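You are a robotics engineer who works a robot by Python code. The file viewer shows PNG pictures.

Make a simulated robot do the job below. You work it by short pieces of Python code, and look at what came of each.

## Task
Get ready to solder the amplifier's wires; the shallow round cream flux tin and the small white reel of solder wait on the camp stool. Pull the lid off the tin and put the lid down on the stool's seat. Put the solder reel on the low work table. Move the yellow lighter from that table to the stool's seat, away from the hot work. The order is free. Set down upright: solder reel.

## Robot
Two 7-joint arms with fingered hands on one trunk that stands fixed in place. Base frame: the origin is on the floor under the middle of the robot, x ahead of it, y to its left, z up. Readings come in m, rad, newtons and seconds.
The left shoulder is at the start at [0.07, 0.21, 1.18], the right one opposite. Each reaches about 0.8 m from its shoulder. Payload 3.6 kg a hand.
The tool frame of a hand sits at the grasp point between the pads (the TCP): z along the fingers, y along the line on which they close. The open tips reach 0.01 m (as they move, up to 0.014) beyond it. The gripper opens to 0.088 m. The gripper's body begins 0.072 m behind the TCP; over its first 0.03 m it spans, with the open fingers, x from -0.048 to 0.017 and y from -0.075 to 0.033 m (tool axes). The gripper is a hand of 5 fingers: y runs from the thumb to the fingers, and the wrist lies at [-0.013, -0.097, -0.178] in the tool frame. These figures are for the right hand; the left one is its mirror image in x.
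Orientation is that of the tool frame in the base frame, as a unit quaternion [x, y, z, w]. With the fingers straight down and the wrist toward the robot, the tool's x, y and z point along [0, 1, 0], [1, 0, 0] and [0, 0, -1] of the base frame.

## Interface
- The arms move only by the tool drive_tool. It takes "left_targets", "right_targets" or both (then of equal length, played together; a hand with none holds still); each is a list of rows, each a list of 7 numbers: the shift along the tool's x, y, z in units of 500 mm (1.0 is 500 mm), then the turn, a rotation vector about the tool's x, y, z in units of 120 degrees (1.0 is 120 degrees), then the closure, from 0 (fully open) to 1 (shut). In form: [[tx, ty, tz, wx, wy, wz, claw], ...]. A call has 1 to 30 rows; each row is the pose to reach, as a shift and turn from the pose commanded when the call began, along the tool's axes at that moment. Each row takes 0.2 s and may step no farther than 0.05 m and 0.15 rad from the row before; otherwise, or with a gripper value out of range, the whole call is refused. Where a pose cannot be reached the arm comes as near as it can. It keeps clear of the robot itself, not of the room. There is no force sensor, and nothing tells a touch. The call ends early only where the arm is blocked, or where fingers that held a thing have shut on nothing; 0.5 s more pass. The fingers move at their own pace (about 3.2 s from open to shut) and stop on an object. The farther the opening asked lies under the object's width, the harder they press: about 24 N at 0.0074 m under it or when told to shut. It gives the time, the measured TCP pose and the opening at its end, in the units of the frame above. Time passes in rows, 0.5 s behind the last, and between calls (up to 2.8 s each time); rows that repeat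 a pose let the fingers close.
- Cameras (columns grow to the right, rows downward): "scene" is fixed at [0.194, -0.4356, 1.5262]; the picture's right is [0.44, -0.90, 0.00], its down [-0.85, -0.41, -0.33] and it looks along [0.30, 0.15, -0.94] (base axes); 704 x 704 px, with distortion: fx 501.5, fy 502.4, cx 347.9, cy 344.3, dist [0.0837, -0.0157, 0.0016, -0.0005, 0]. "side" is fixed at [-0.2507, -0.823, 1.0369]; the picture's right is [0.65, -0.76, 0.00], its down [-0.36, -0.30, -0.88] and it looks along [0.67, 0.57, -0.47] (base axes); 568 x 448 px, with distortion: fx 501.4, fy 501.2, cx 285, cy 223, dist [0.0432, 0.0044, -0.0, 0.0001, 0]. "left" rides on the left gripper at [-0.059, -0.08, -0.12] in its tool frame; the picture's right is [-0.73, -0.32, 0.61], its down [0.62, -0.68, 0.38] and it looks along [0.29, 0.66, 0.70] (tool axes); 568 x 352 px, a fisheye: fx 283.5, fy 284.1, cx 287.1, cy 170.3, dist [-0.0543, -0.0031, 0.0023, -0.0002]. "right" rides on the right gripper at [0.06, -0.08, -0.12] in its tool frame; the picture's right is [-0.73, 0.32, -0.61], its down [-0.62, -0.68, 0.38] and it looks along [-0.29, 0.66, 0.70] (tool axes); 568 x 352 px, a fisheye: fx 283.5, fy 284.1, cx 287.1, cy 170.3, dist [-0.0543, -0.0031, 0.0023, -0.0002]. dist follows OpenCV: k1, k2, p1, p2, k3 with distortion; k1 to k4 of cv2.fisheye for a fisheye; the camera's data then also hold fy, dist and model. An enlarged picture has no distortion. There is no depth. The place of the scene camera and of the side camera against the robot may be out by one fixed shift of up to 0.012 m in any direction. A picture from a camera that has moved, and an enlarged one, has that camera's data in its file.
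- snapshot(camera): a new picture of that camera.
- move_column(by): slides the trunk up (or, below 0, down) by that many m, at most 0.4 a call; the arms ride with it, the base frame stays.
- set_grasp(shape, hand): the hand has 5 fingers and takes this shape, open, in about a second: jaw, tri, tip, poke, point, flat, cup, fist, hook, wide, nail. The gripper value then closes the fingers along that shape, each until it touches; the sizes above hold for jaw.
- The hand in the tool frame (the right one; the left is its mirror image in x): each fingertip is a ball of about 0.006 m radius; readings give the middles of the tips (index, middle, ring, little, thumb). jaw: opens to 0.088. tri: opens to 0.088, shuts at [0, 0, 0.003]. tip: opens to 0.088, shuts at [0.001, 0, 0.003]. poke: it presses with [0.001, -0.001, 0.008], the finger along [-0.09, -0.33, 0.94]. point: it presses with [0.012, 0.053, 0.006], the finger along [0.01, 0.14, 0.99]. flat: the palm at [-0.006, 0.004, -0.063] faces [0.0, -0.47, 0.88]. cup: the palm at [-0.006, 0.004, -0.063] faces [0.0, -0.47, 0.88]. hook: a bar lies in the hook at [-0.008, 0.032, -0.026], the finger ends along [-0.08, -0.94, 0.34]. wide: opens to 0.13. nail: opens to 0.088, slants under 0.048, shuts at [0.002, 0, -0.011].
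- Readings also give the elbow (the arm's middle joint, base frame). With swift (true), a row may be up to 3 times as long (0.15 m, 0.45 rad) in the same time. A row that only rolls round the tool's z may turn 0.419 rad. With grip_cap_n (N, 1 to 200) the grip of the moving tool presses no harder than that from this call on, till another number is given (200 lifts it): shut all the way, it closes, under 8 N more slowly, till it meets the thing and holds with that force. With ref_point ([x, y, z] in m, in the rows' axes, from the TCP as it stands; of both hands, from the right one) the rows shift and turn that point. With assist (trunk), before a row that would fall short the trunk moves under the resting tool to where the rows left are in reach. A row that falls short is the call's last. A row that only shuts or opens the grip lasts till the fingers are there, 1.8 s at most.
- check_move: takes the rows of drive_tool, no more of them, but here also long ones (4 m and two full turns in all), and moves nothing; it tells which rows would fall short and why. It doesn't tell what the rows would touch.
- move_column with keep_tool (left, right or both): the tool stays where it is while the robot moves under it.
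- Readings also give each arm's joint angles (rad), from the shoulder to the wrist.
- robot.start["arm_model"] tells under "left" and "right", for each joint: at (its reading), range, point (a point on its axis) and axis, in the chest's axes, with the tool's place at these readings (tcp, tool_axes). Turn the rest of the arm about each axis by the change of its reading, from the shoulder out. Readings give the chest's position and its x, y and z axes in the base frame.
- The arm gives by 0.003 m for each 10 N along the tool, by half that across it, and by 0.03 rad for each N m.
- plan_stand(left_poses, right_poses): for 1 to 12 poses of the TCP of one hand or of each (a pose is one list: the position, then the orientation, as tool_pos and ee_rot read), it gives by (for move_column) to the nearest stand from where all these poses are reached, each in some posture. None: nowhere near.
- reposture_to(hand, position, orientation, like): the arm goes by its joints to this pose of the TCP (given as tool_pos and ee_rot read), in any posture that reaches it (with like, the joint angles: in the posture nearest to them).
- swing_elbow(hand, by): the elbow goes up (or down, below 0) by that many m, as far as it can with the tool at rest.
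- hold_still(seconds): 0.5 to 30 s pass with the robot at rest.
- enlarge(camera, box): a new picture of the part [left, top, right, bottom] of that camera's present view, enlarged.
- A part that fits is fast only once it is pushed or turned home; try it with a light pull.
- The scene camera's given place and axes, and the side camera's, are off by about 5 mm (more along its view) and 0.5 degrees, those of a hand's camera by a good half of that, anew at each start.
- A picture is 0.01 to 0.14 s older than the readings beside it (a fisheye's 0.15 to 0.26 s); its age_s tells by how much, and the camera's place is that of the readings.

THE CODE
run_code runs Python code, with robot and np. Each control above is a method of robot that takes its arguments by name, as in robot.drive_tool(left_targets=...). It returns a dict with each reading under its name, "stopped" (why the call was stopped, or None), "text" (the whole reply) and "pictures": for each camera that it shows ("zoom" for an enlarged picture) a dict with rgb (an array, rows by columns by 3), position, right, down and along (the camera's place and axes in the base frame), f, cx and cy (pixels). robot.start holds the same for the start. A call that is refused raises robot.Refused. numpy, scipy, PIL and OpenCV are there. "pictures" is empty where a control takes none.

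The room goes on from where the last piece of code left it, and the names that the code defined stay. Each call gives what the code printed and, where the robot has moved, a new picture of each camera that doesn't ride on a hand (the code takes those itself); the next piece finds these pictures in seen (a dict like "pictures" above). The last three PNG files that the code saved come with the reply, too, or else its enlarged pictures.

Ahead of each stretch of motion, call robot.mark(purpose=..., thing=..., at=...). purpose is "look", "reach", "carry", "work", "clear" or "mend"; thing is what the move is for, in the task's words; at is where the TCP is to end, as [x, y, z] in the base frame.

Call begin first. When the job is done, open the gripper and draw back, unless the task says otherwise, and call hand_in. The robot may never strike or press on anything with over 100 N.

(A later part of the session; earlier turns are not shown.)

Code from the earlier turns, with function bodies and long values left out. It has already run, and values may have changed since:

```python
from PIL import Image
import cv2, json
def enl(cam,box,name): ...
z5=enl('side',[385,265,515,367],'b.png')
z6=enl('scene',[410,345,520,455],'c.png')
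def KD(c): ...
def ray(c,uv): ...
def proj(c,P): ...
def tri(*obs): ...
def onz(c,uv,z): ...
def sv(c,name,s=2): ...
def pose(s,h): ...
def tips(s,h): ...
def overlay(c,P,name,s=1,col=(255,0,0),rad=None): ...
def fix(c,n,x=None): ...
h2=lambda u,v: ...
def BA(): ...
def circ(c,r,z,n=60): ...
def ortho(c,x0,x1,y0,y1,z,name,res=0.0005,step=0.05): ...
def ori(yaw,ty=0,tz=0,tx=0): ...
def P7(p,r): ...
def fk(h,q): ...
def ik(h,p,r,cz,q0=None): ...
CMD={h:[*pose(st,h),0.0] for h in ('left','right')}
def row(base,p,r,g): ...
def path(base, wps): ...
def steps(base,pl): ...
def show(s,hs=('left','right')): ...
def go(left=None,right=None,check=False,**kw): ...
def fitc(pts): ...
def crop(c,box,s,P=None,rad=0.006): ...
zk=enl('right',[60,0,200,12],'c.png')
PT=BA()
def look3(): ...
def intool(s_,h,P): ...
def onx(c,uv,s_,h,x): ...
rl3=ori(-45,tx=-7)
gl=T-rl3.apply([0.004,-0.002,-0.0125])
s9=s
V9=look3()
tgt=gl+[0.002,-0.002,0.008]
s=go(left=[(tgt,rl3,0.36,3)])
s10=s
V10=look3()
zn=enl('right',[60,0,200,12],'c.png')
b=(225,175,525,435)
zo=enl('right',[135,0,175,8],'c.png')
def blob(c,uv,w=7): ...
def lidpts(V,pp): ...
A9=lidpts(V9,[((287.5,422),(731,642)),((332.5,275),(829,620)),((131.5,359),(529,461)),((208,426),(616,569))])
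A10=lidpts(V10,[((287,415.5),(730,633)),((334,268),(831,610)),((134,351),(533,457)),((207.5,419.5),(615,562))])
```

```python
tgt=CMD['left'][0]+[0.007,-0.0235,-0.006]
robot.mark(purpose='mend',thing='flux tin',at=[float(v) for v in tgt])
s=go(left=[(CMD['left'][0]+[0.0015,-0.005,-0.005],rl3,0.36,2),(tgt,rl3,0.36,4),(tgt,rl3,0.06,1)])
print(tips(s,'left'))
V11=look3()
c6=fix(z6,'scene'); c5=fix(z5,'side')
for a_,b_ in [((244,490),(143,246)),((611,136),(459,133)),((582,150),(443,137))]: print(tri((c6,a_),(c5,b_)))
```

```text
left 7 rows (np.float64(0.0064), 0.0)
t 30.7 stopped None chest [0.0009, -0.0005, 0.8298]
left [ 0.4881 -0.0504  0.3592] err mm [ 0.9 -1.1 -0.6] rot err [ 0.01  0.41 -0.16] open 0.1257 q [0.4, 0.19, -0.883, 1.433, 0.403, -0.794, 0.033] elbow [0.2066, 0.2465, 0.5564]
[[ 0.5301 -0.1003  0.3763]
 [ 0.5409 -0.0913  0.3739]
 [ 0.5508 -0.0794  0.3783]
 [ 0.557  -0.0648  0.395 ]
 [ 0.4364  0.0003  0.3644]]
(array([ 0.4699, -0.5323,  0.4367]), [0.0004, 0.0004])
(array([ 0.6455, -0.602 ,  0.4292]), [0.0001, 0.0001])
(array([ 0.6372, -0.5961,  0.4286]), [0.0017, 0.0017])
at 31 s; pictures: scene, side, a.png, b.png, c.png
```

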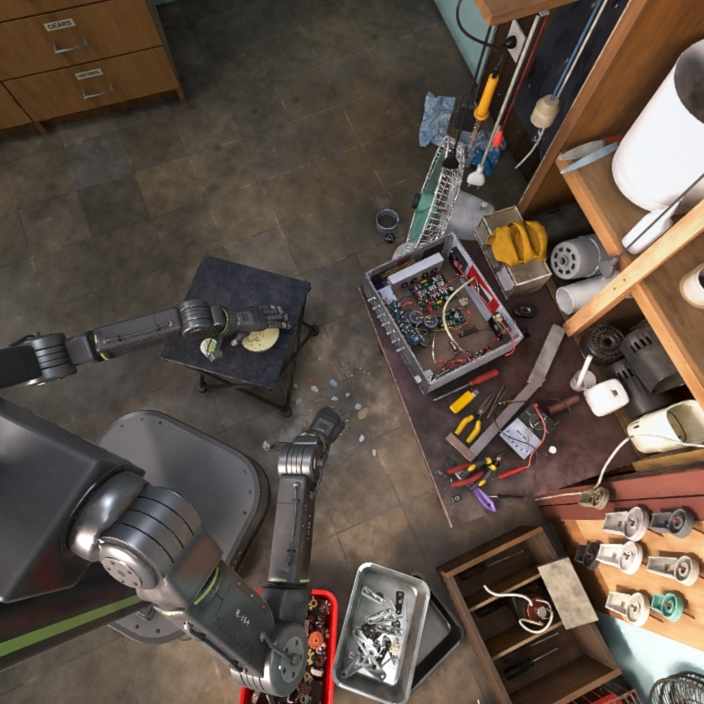

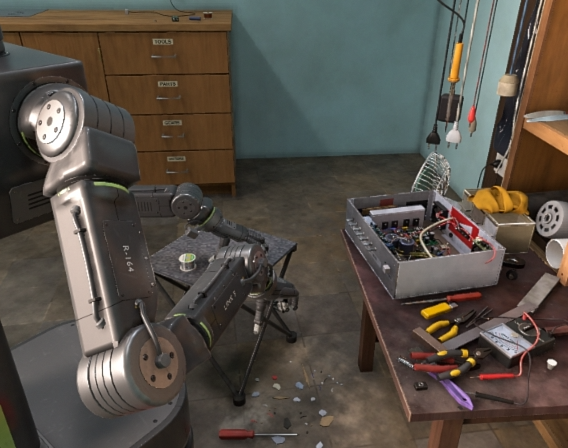

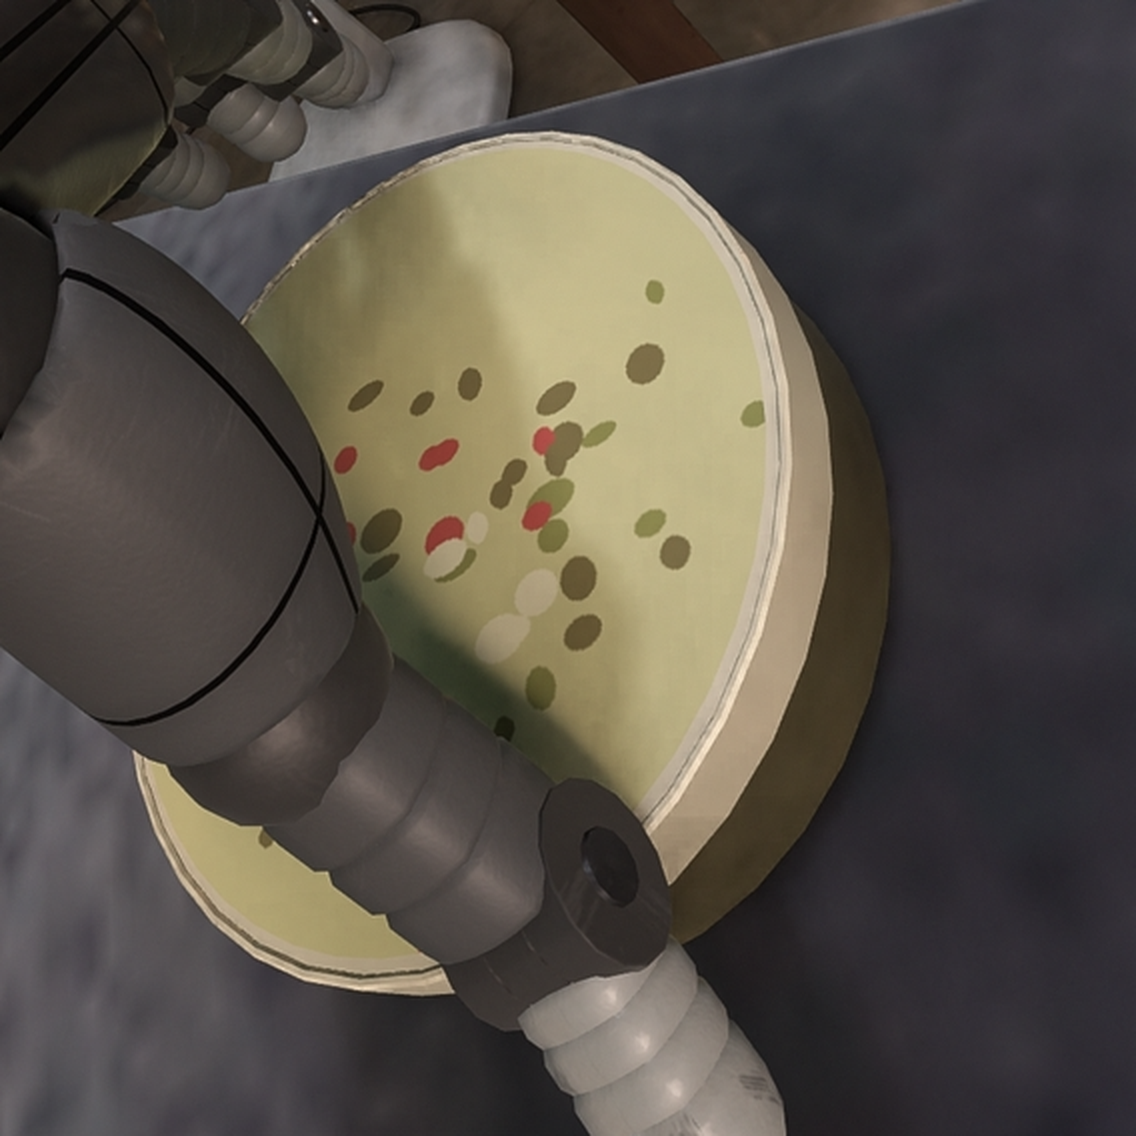

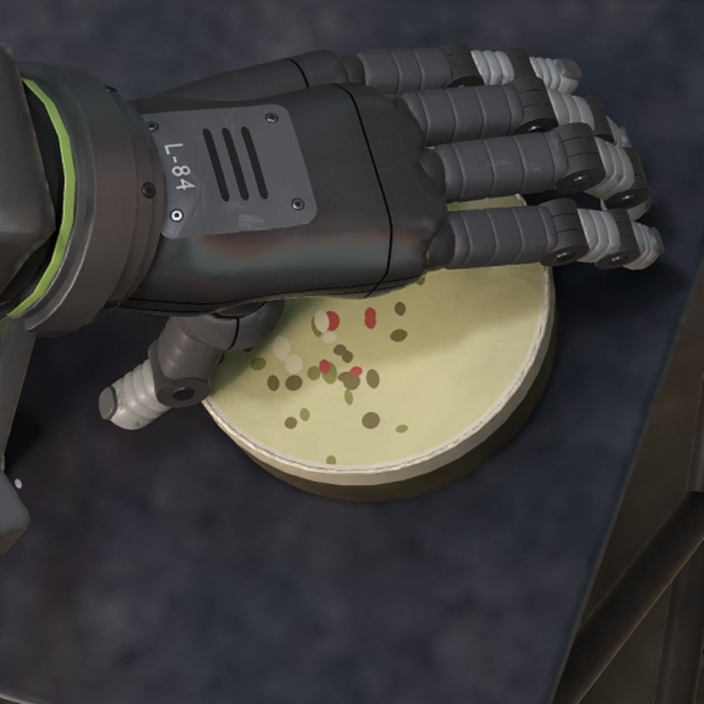

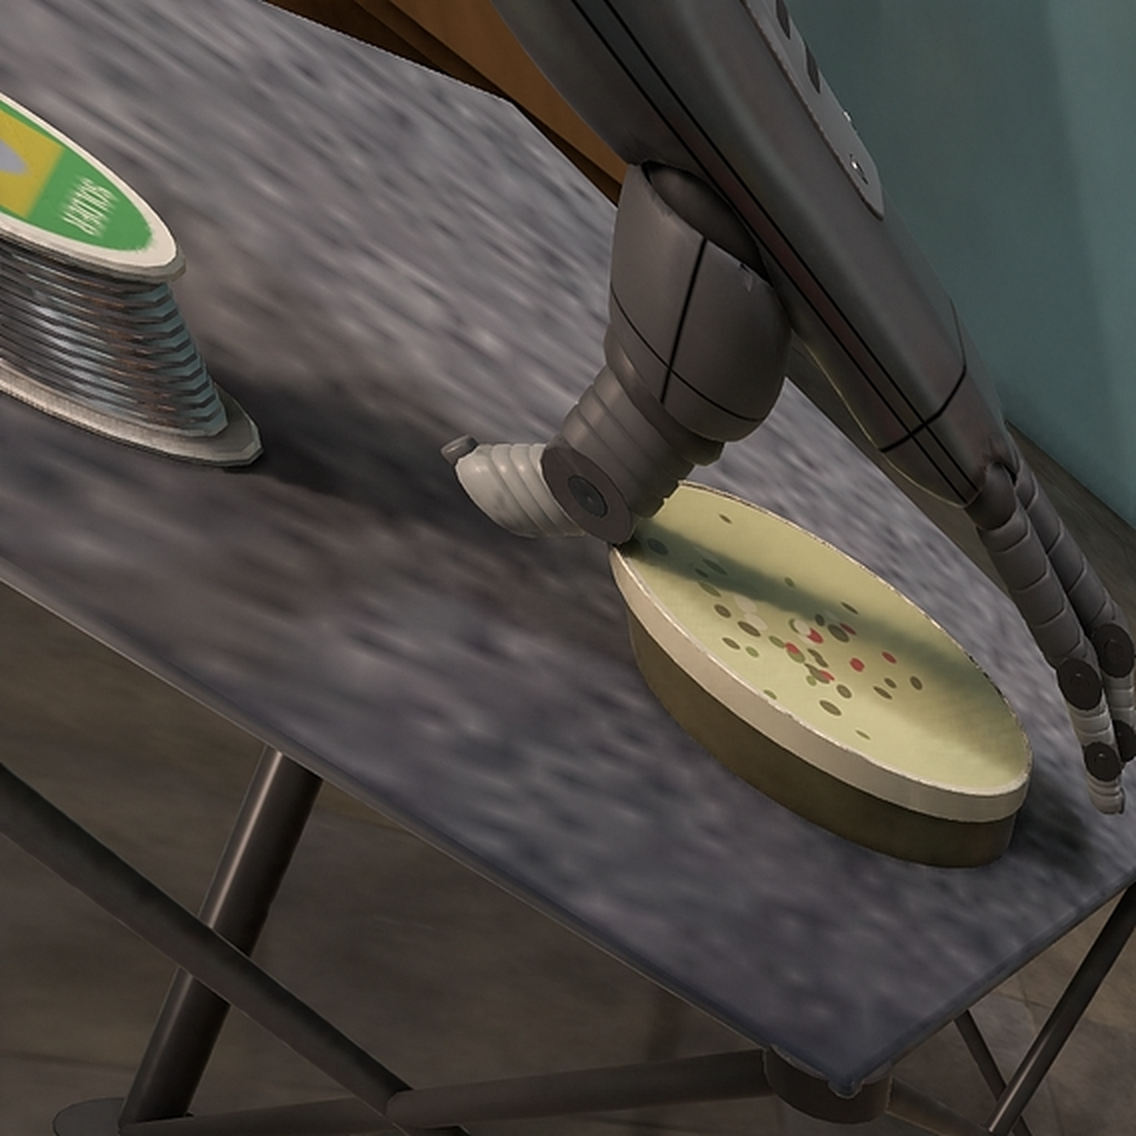

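```python
RL=np.array([0.401,0.049,0.373])
rr=ori(-25)
pL=CMD['left'][0]
wl=[(pL+[0,0.002,0.05],ori(-42,0,0,-4),0.06,3),(np.array([0.51,0.10,0.46]),ori(-12,-18),0.06,6),(np.array([0.52,0.19,0.45]),ori(15,-38),0.06,6),(np.array([0.52,0.19,0.45]),ori(15,-38),0.06,3)]
pR=CMD['right'][0]
wr=[(pR+[0.003,0.01,0.025],ori(0),0.0,3),(np.array([0.365,-0.17,0.46]),ori(-8),0.15,6),(np.array([0.397,0.025,0.45]),ori(-22),0.3,6),(np.r_[RL[:2],0.42],rr,0.3,3)]
go(left=wl,right=wr,check=True)
zr1=enl('side',[168,240,208,280],'a.png')
overlay(fix(zr1,'side'),np.r_[circ(RL,0.0203,0.373,30),circ(RL,0.0203,0.3445,30),circ(RL,0.017,0.36,30)],'a.png',2)
```

```text
left 18 rows (np.float64(0.034), 0.101)
right 18 rows (np.float64(0.0405), 0.041)
right hand would fall short: row 11, 12, 13, 14, 15, 16, 17, 18 (row 11: the arm would meet the robot's body; short by 0.027 m and 0.035 rad; the last pose is in reach with the trunk moved by -0.15 m; with assist the robot looks for a place from which the rows are in reach)
left fingertips at the last pose, as now bent (base frame): [[0.583, 0.209, 0.46], [0.581, 0.218, 0.45], [0.578, 0.232, 0.444], [0.568, 0.253, 0.45], [0.449, 0.179, 0.462]]
right fingertips at the last pose, as now bent (base frame): [[0.446, 0.029, 0.419], [0.396, 0.044, 0.46], [0.387, 0.033, 0.467], [0.382, 0.025, 0.473], [0.356, 0.071, 0.42]]
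at 31 s; pictures: scene, side, a.png
```

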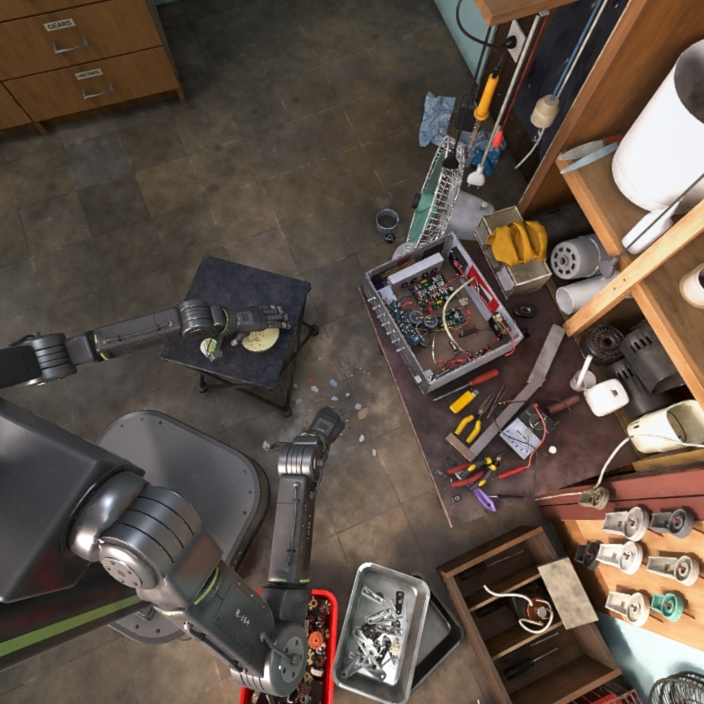

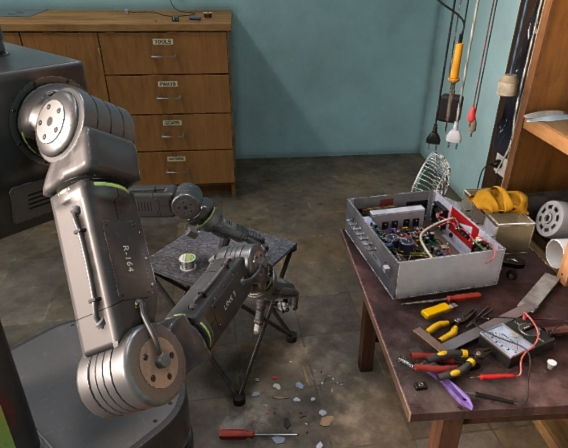

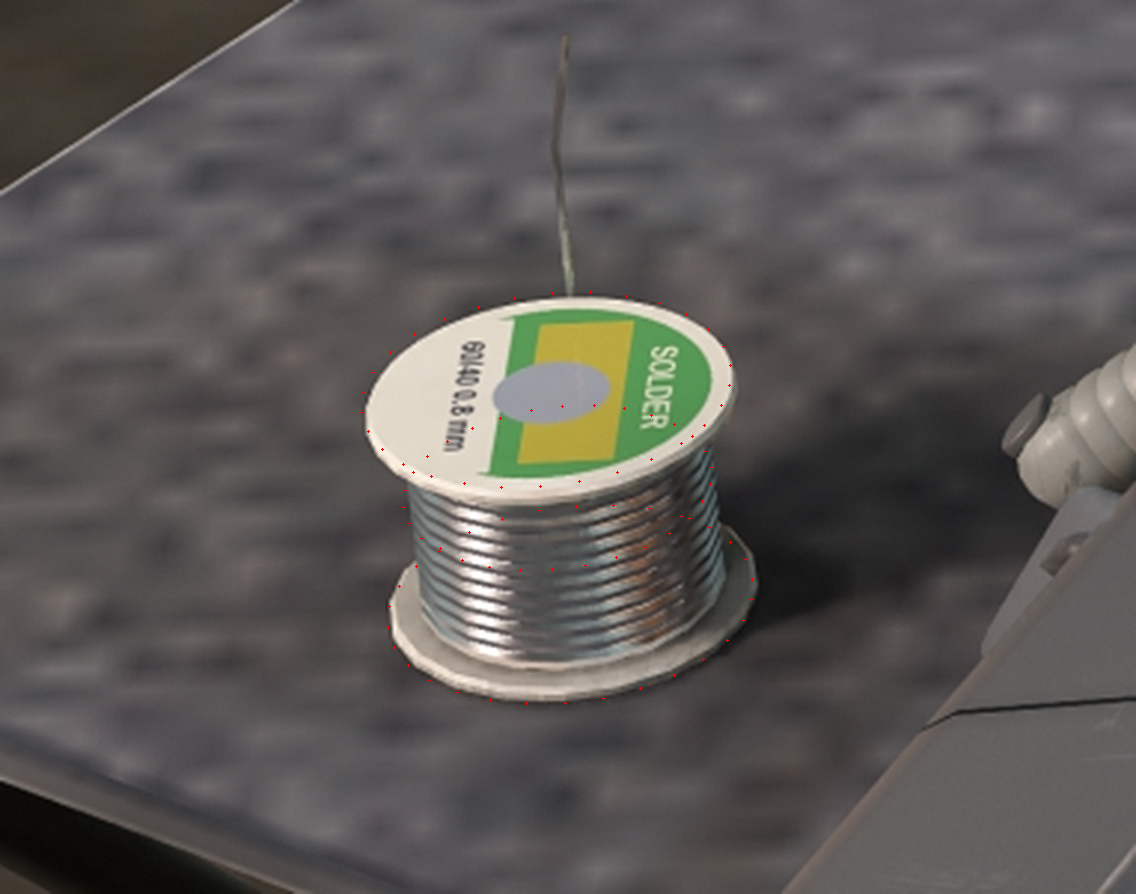

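```python
for yaw,ty in ((-10,15),(-5,10),(0,0),(0,10),(0,15),(-10,25),(10,0)):
    rr=ori(yaw,ty)
    wl=[(pL+[0,0.002,0.05],ori(-42,0,0,-4),0.06,3),(np.array([0.51,0.10,0.46]),ori(-12,-18),0.06,6),(np.array([0.52,0.19,0.45]),ori(15,-38),0.06,6),(np.array([0.52,0.19,0.45]),ori(15,-38),0.06,7)]
    wr=[(pR+[0.005,0.01,0.02],ori(0),0.0,3),(np.array([0.38,-0.17,0.44]),ori(yaw/2,ty/2),0.15,6),(np.array([0.40,0.025,0.435]),rr,0.3,6),(np.r_[RL[:2],0.41],rr,0.3,3),(np.r_[RL[:2],0.36],rr,0.3,4)]
    print(yaw,ty); go(left=wl,right=wr,check=True)
```

```text
-10 15
left 22 rows (np.float64(0.034), 0.101)
right 22 rows (np.float64(0.0402), 0.026)
every row is in reach
left fingertips at the last pose, as now bent (base frame): [[0.583, 0.209, 0.46], [0.581, 0.218, 0.45], [0.578, 0.232, 0.444], [0.568, 0.253, 0.45], [0.449, 0.179, 0.462]]
right fingertips at the last pose, as now bent (base frame): [[0.45, 0.042, 0.359], [0.396, 0.033, 0.396], [0.39, 0.019, 0.4], [0.387, 0.008, 0.403], [0.352, 0.059, 0.36]]
-5 10
left 22 rows (np.float64(0.034), 0.101)
right 22 rows (np.float64(0.0402), 0.016)
every row is in reach
left fingertips at the last pose, as now bent (base frame): [[0.583, 0.209, 0.46], [0.581, 0.218, 0.45], [0.578, 0.232, 0.444], [0.568, 0.253, 0.45], [0.449, 0.179, 0.462]]
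right fingertips at the last pose, as now bent (base frame): [[0.451, 0.046, 0.359], [0.397, 0.035, 0.398], [0.393, 0.022, 0.402], [0.391, 0.011, 0.407], [0.352, 0.054, 0.36]]
0 0
left 22 rows (np.float64(0.034), 0.101)
right 22 rows (np.float64(0.0402), 0.001)
right hand would fall short: row 15, 16 (row 15: the arm would meet the robot's body; short by 0.017 m and 0.0 rad; the last pose is in reach with the trunk moved by 0.05 m; with assist the robot looks for a place from which the rows are in reach)
left fingertips at the last pose, as now bent (base frame): [[0.583, 0.209, 0.46], [0.581, 0.218, 0.45], [0.578, 0.232, 0.444], [0.568, 0.253, 0.45], [0.449, 0.179, 0.462]]
right fingertips at the last pose, as now bent (base frame): [[0.451, 0.05, 0.359], [0.399, 0.042, 0.4], [0.396, 0.029, 0.407], [0.395, 0.019, 0.413], [0.352, 0.05, 0.36]]
0 10
left 22 rows (np.float64(0.034), 0.101)
right 22 rows (np.float64(0.0402), 0.015)
every row is in reach
left fingertips at the last pose, as now bent (base frame): [[0.583, 0.209, 0.46], [0.581, 0.218, 0.45], [0.578, 0.232, 0.444], [0.568, 0.253, 0.45], [0.449, 0.179, 0.462]]
right fingertips at the last pose, as now bent (base frame): [[0.451, 0.05, 0.359], [0.399, 0.035, 0.398], [0.396, 0.021, 0.402], [0.395, 0.01, 0.407], [0.352, 0.05, 0.36]]
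0 15
left 22 rows (np.float64(0.034), 0.101)
right 22 rows (np.float64(0.0402), 0.022)
every row is in reach
left fingertips at the last pose, as now bent (base frame): [[0.583, 0.209, 0.46], [0.581, 0.218, 0.45], [0.578, 0.232, 0.444], [0.568, 0.253, 0.45], [0.449, 0.179, 0.462]]
right fingertips at the last pose, as now bent (base frame): [[0.451, 0.05, 0.359], [0.399, 0.032, 0.396], [0.396, 0.018, 0.4], [0.395, 0.006, 0.403], [0.352, 0.05, 0.36]]
-10 25
left 22 rows (np.float64(0.034), 0.101)
right 22 rows (np.float64(0.0402), 0.039)
every row is in reach
left fingertips at the last pose, as now bent (base frame): [[0.583, 0.209, 0.46], [0.581, 0.218, 0.45], [0.578, 0.232, 0.444], [0.568, 0.253, 0.45], [0.449, 0.179, 0.462]]
right fingertips at the last pose, as now bent (base frame): [[0.45, 0.042, 0.359], [0.395, 0.027, 0.393], [0.389, 0.013, 0.394], [0.386, 0.002, 0.395], [0.353, 0.059, 0.36]]
10 0
left 22 rows (np.float64(0.034), 0.101)
right 22 rows (np.float64(0.0402), 0.015)
every row is in reach
left fingertips at the last pose, as now bent (base frame): [[0.583, 0.209, 0.46], [0.581, 0.218, 0.45], [0.578, 0.232, 0.444], [0.568, 0.253, 0.45], [0.449, 0.179, 0.462]]
right fingertips at the last pose, as now bent (base frame): [[0.45, 0.058, 0.359], [0.4, 0.041, 0.4], [0.399, 0.028, 0.407], [0.4, 0.018, 0.413], [0.352, 0.041, 0.36]]
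at 31 s; pictures: scene, side
```

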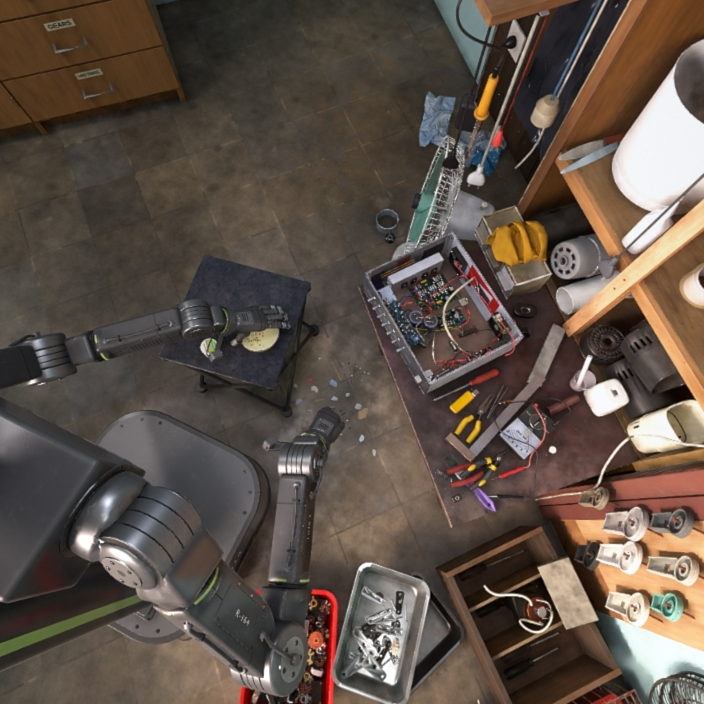

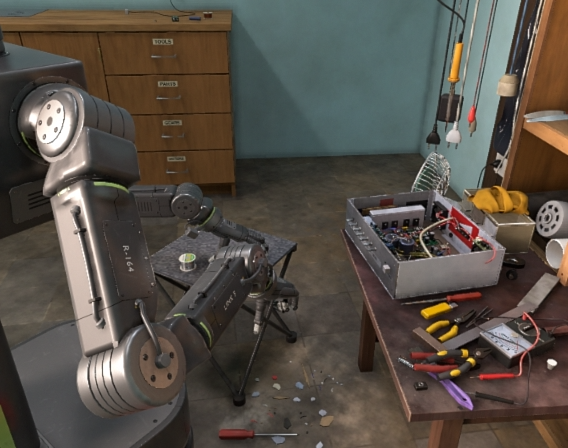

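```python
yaw,ty=-10,15; rr=ori(yaw,ty)
robot.mark(purpose='reach',thing='solder reel',at=[0.401,0.049,0.362])
s=robot.set_grasp(shape='tri',hand='right')
wl=[(pL+[-0.001,0.003,0.05],ori(-42,0,0,-4),0.06,3),(np.array([0.51,0.10,0.46]),ori(-12,-18),0.06,6),(np.array([0.52,0.19,0.45]),ori(15,-38),0.06,9)]
wr=[(pR+[0.005,0.01,0.02],ori(0),0.0,3),(np.array([0.38,-0.17,0.44]),ori(yaw/2,ty/2),0.12,6),(np.array([0.40,0.025,0.43]),rr,0.25,6),(np.r_[RL[:2],0.405],rr,0.25,3)]
s=go(left=wl,right=wr,grip_cap_n=12); s12=s
print(s['right_fingertips'])
R2=robot.snapshot(camera='right')['pictures']['right']
overlay(fix(R2,'right'),np.r_[circ(RL,0.0203,0.373,30),circ(RL,0.0203,0.3445,30)],'a.png',2)
zp=enl('side',[160,205,260,284],'b.png'); overlay(fix(zp,'side'),tips(s,'right'),'b.png',2,rad=0.006)
```

```text
left 18 rows (np.float64(0.0342), 0.101)
right 18 rows (np.float64(0.0402), 0.026)
t 36.7 stopped None chest [0.0013, 0.0013, 0.8301]
left [0.5196 0.1903 0.4493] err mm [-0.4  0.3 -0.7] rot err [-0.12 -0.15  0.09] open 0.1231 q [0.03, 0.421, -0.131, 1.82, 0.63, -0.901, 0.663] elbow [0.1039, 0.3334, 0.55]
right [0.4019 0.0496 0.4057] err mm [0.9 0.6 0.7] rot err [-0.17 -0.13 -0.08] open 0.0679 q [-0.019, -0.007, -0.756, 1.854, -0.405, -1.265, 1.021] elbow [0.0878, -0.1889, 0.5217]
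[[0.0062, 0.0388, 0.0026], [-0.0078, 0.0391, 0.0028], [-0.0212, -0.0065, -0.0468], [-0.0309, -0.007, -0.052], [0.0006, -0.0401, 0.0026]]
at 37 s; pictures: scene, side, a.png, b.png
```

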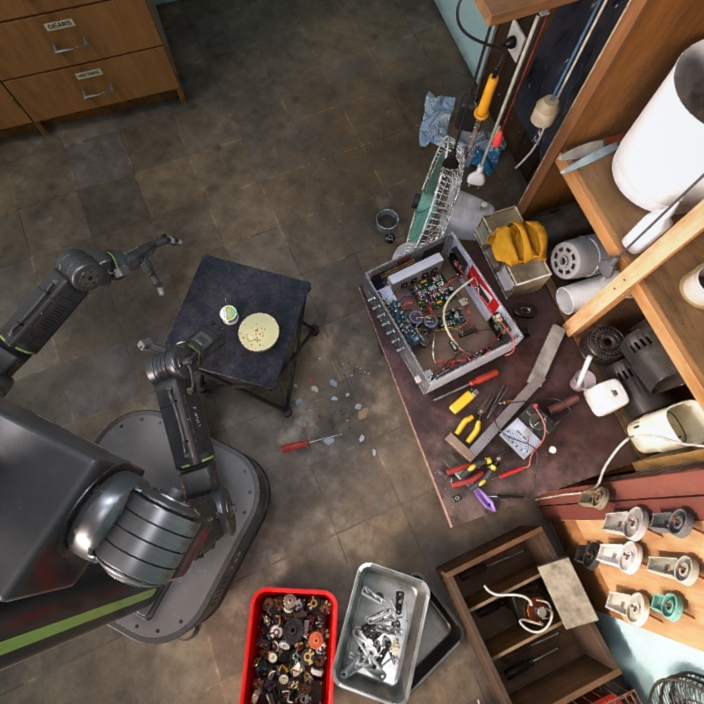

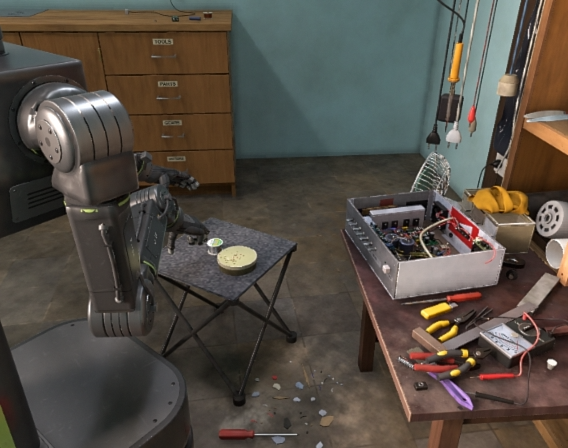

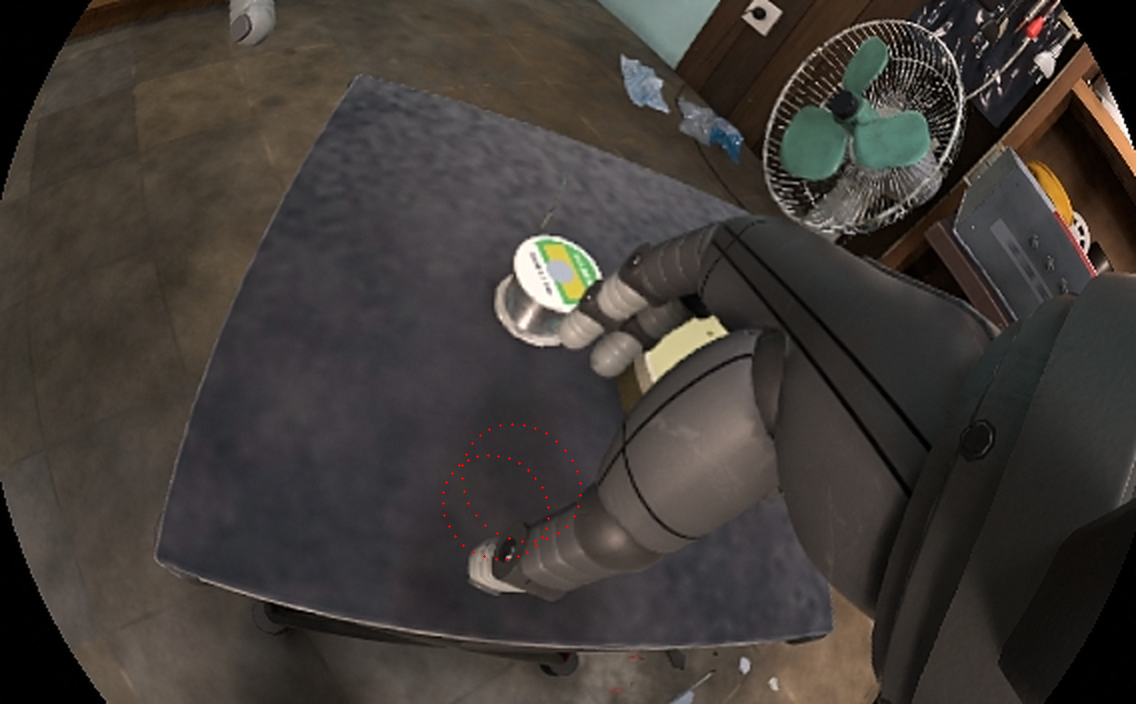

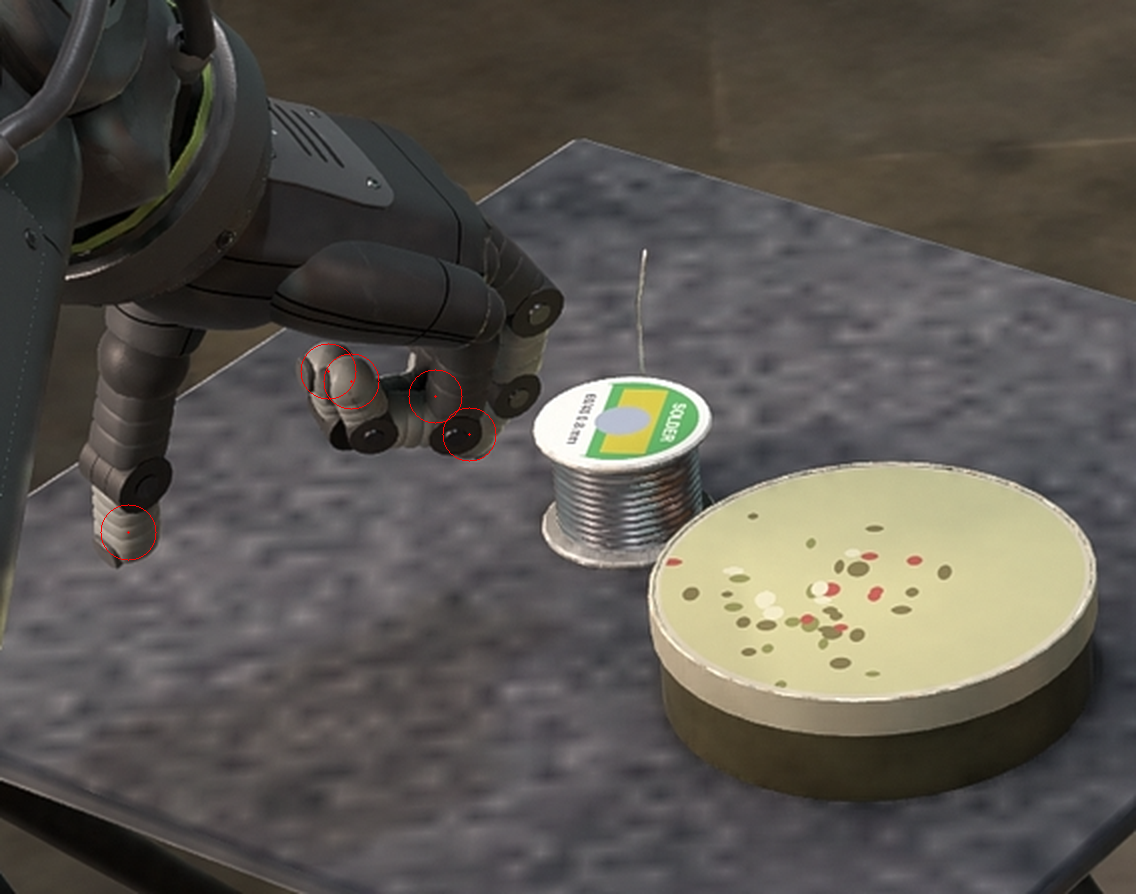

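```python
zq=enl('scene',[195,270,305,380],'a.png')
print(tri((fix(zp,'side'),h2(622,420)),(fix(R2,'right'),h2(560,271))))
print(onz(fix(zp,'side'),h2(622,420),0.373))
print('tin',np.array([0.4943,-0.0415])+(onz(fix(zp,'side'),h2(840,663),0.3701)-PT['d3'])[:2])
z6b=enl('scene',[410,345,520,455],'b.png')
```

```text
(array([0.4985, 0.054 , 0.3707]), [0.0002, 0.0002])
[0.4963 0.0512 0.373 ]
tin [ 0.4866 -0.0354]
at 37 s; pictures: a.png, b.png
```

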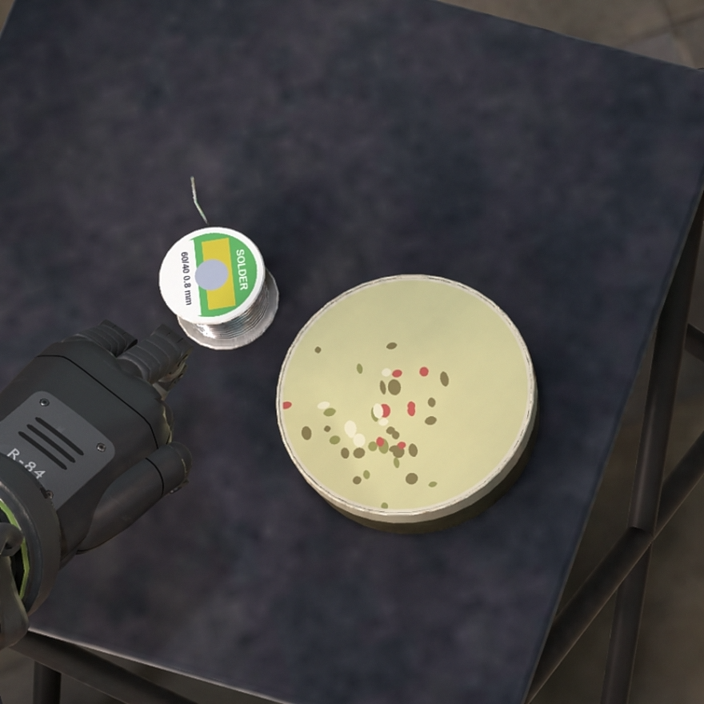

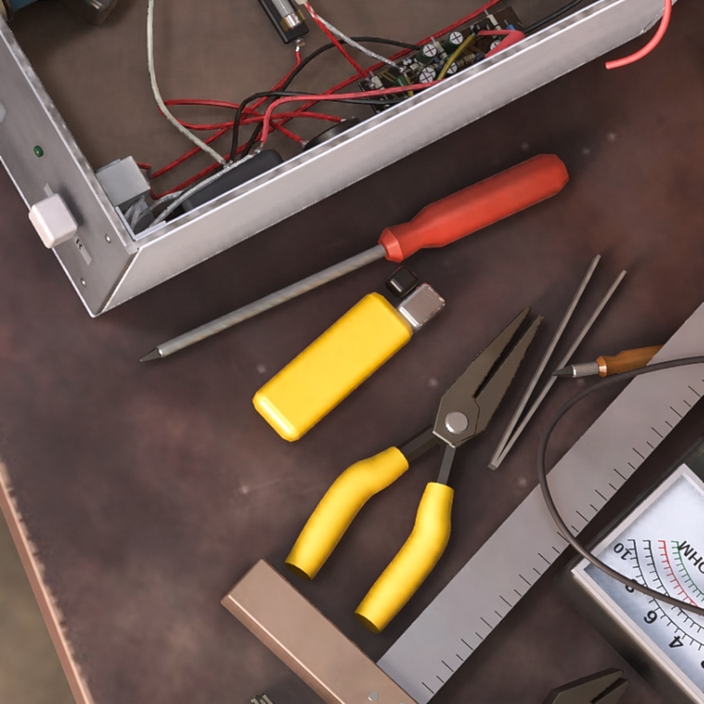

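```python
P,e=tri((fix(zp,'side'),h2(622,420)),(fix(R2,'right'),h2(560,271)),(fix(zq,'scene'),(211.5,274.5))); print(P,e,onz(fix(zq,'scene'),(211.5,274.5),0.3725))
RL=np.r_[P[:2],0.3725]
rr=ori(-16,10)
gr=np.r_[RL[:2],0.3635]+rr.apply([0.0003,0,0])-[0.0005,0.0008,0]
wr=[(gr+[-0.012,0,0.04],rr,0.25,5),(gr+[0,0,0.022],rr,0.25,2),(gr,rr,0.28,3)]
robot.mark(purpose='reach',thing='solder reel',at=[float(v) for v in gr])
chk=robot.check_move(right_targets=[row(CMD['right'],*x) for x in path(CMD['right'],wr)])['text']; print(chk)
if chk.startswith('every'):
    s=go(right=wr); print(tips(s,'right'))
    R3=robot.snapshot(camera='right')['pictures']['right']
    overlay(fix(R3,'right'),np.r_[circ(RL,0.0203,0.3725,30),circ(RL,0.0203,0.3445,30)],'a.png',2)
    zp2=enl('side',[160,205,260,284],'b.png'); overlay(fix(zp2,'side'),tips(s,'right'),'b.png',2,rad=0.006)
```

```text
[0.4983 0.0537 0.3707] [0.0004, 0.0004, 0.0006] [0.4976 0.0524 0.3725]
every row is in reach
right fingertips at the last pose, as now bent (base frame): [[0.538, 0.05, 0.363], [0.534, 0.036, 0.36], [0.485, 0.028, 0.407], [0.481, 0.018, 0.41], [0.46, 0.065, 0.361]]
right 10 rows (np.float64(0.0234), 0.027)
t 39.1 stopped None chest [0.0017, 0.0013, 0.8299]
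right [0.4981 0.0538 0.3649] err mm [0.2 0.6 1.3] rot err [0.03 0.23 0.27] open 0.0652 q [0.37, -0.028, -0.883, 1.365, -0.278, -1.232, 1.281] elbow [0.1972, -0.1812, 0.5523]
[[0.5369 0.0507 0.3631]
 [0.5326 0.0378 0.3608]
 [0.4841 0.0276 0.4074]
 [0.4811 0.019  0.4107]
 [0.4622 0.0649 0.3622]]
at 39 s; pictures: scene, side, a.png, b.png
```

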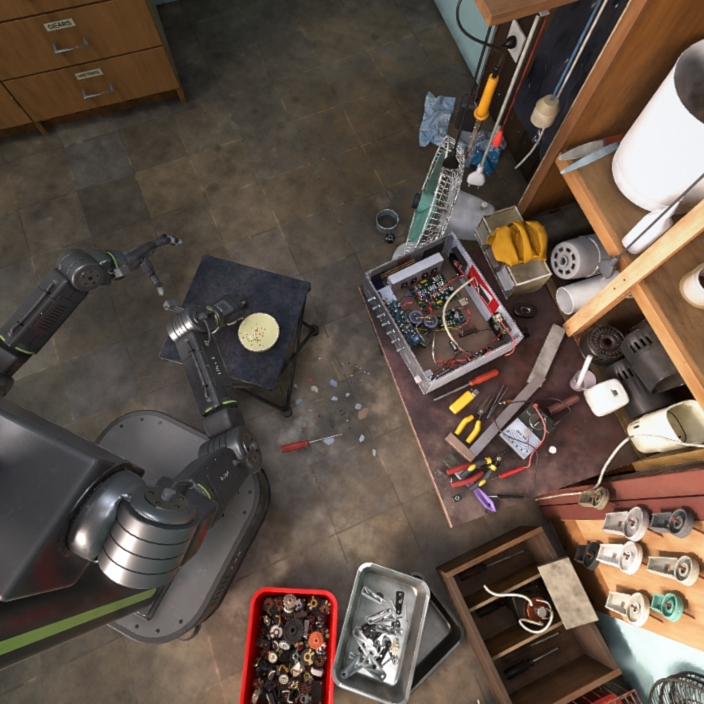

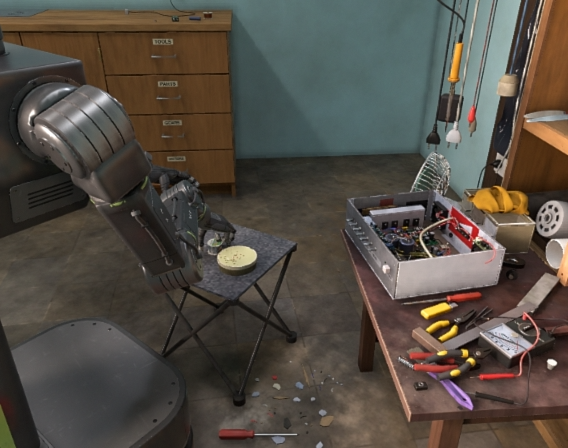

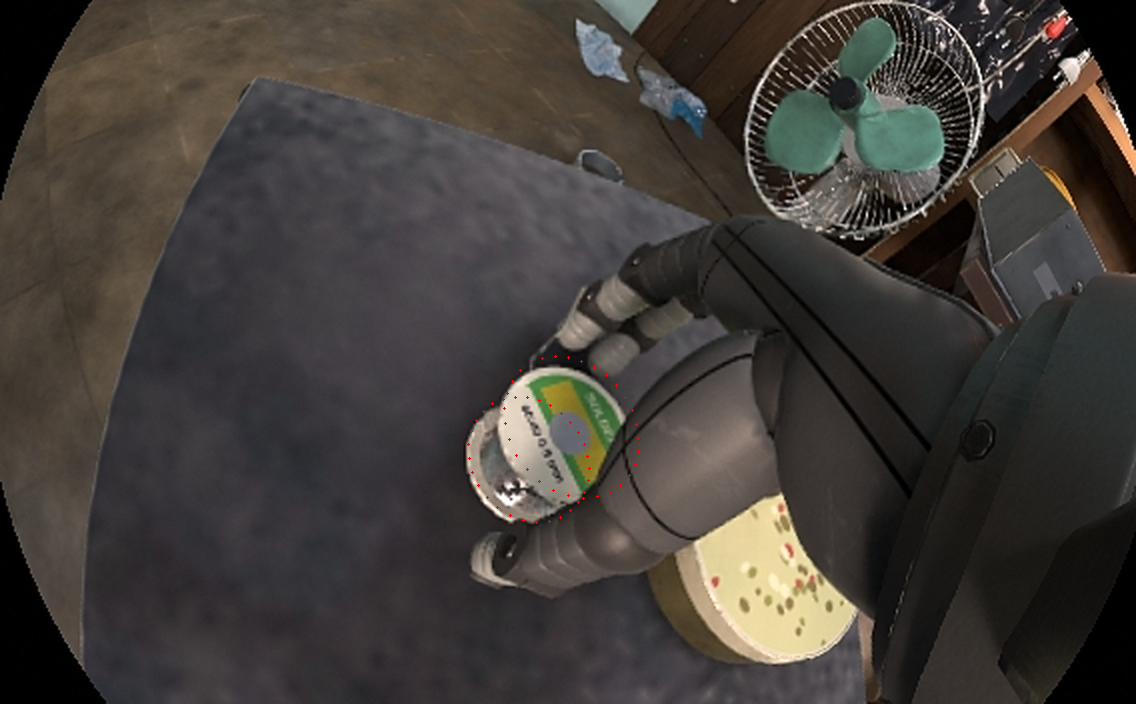

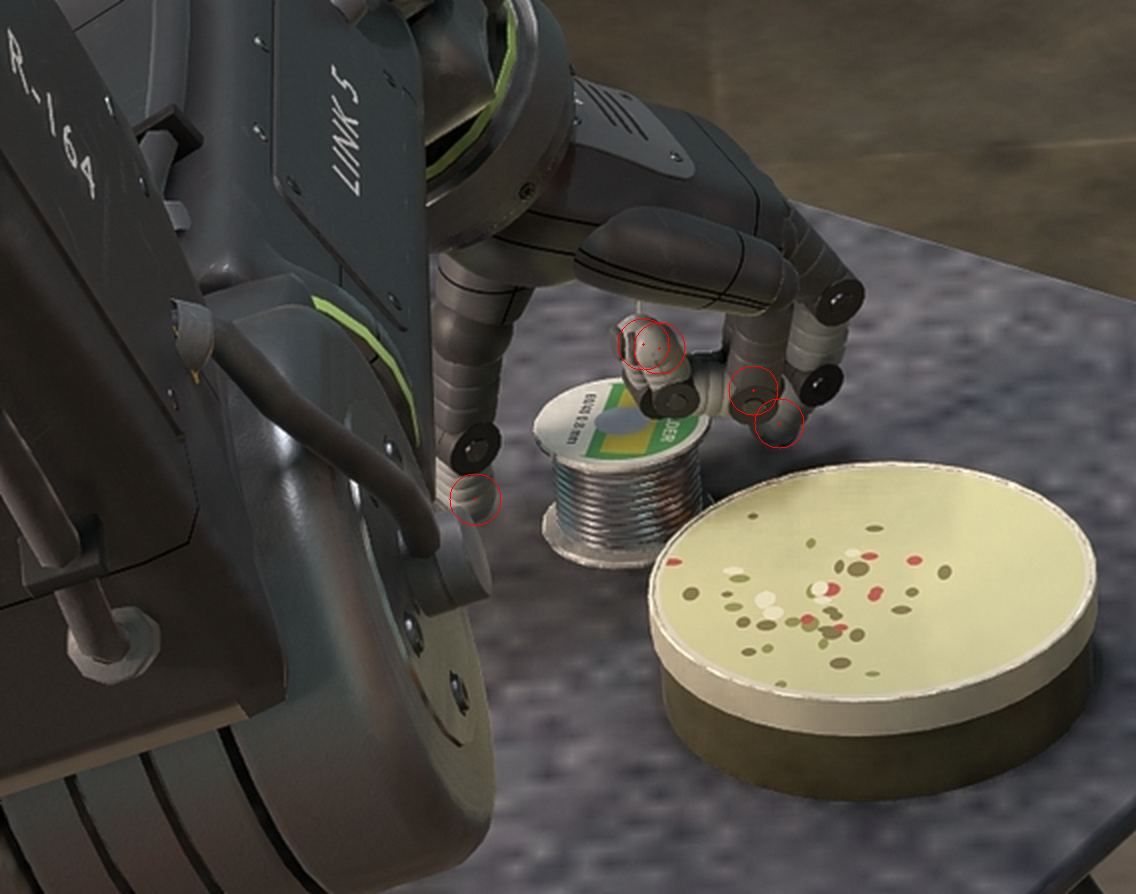

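```python
gr=gr+[-0.001,-0.0005,-0.0015]
s=go(right=[(gr,rr,0.42,2),(gr,rr,0.72,1)],grip_cap_n=12); print(s['right_fingertips']); sg=s
Rg=robot.snapshot(camera='right')['pictures']['right']
if 0.028<s['right_opening']<0.044:
    robot.mark(purpose='carry',thing='solder reel',at=[0.458,-0.501,0.449])
    s=go(right=[(gr+[0,0,0.02],rr,0.72,2),(gr+[-0.003,-0.01,0.06],rr,0.72,2)]); print(s['right_fingertips'])
R4=robot.snapshot(camera='right')['pictures']['right']
Image.fromarray(np.hstack([crop(Rg,(200,120,380,320),4),crop(R4,(200,120,380,320),4)])).save('a.png')
zp3=enl('side',[160,190,260,269],'b.png'); sv(zp3,'b.png')
ortho(fix(z6b,'scene'),0.40,0.58,-0.62,-0.43,0.431,'c.png',res=0.00022,step=0.02)
```

```text
right 3 rows (np.float64(0.0013), 0.0)
t 41.3 stopped None chest [0.0017, 0.0013, 0.8299]
right [0.4966 0.0548 0.3633] err mm [-0.3  2.1  1.2] rot err [-0.06  0.16  0.26] open 0.0295 q [0.367, -0.026, -0.883, 1.368, -0.279, -1.23, 1.283] elbow [0.1977, -0.1814, 0.5498]
[[0.0066, 0.0195, 0.0023], [-0.0076, 0.0219, 0.003], [-0.0212, -0.0059, -0.0519], [-0.0301, -0.0069, -0.056], [-0.0008, -0.0193, 0.0024]]
right 4 rows (np.float64(0.024), 0.0)
t 42.6 stopped None chest [0.0017, 0.0013, 0.8299]
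right [0.4949 0.0443 0.4219] err mm [ 1.   1.6 -0.2] rot err [0.1  0.14 0.26] open 0.029 q [0.368, 0.005, -0.845, 1.587, -0.237, -1.408, 1.19] elbow [0.1964, -0.1889, 0.5511]
[[0.0066, 0.0195, 0.0023], [-0.0076, 0.0219, 0.003], [-0.0215, -0.0049, -0.0552], [-0.0313, -0.0052, -0.0592], [-0.0008, -0.0193, 0.0024]]
at 43 s; pictures: scene, side, a.png, b.png, c.png
```

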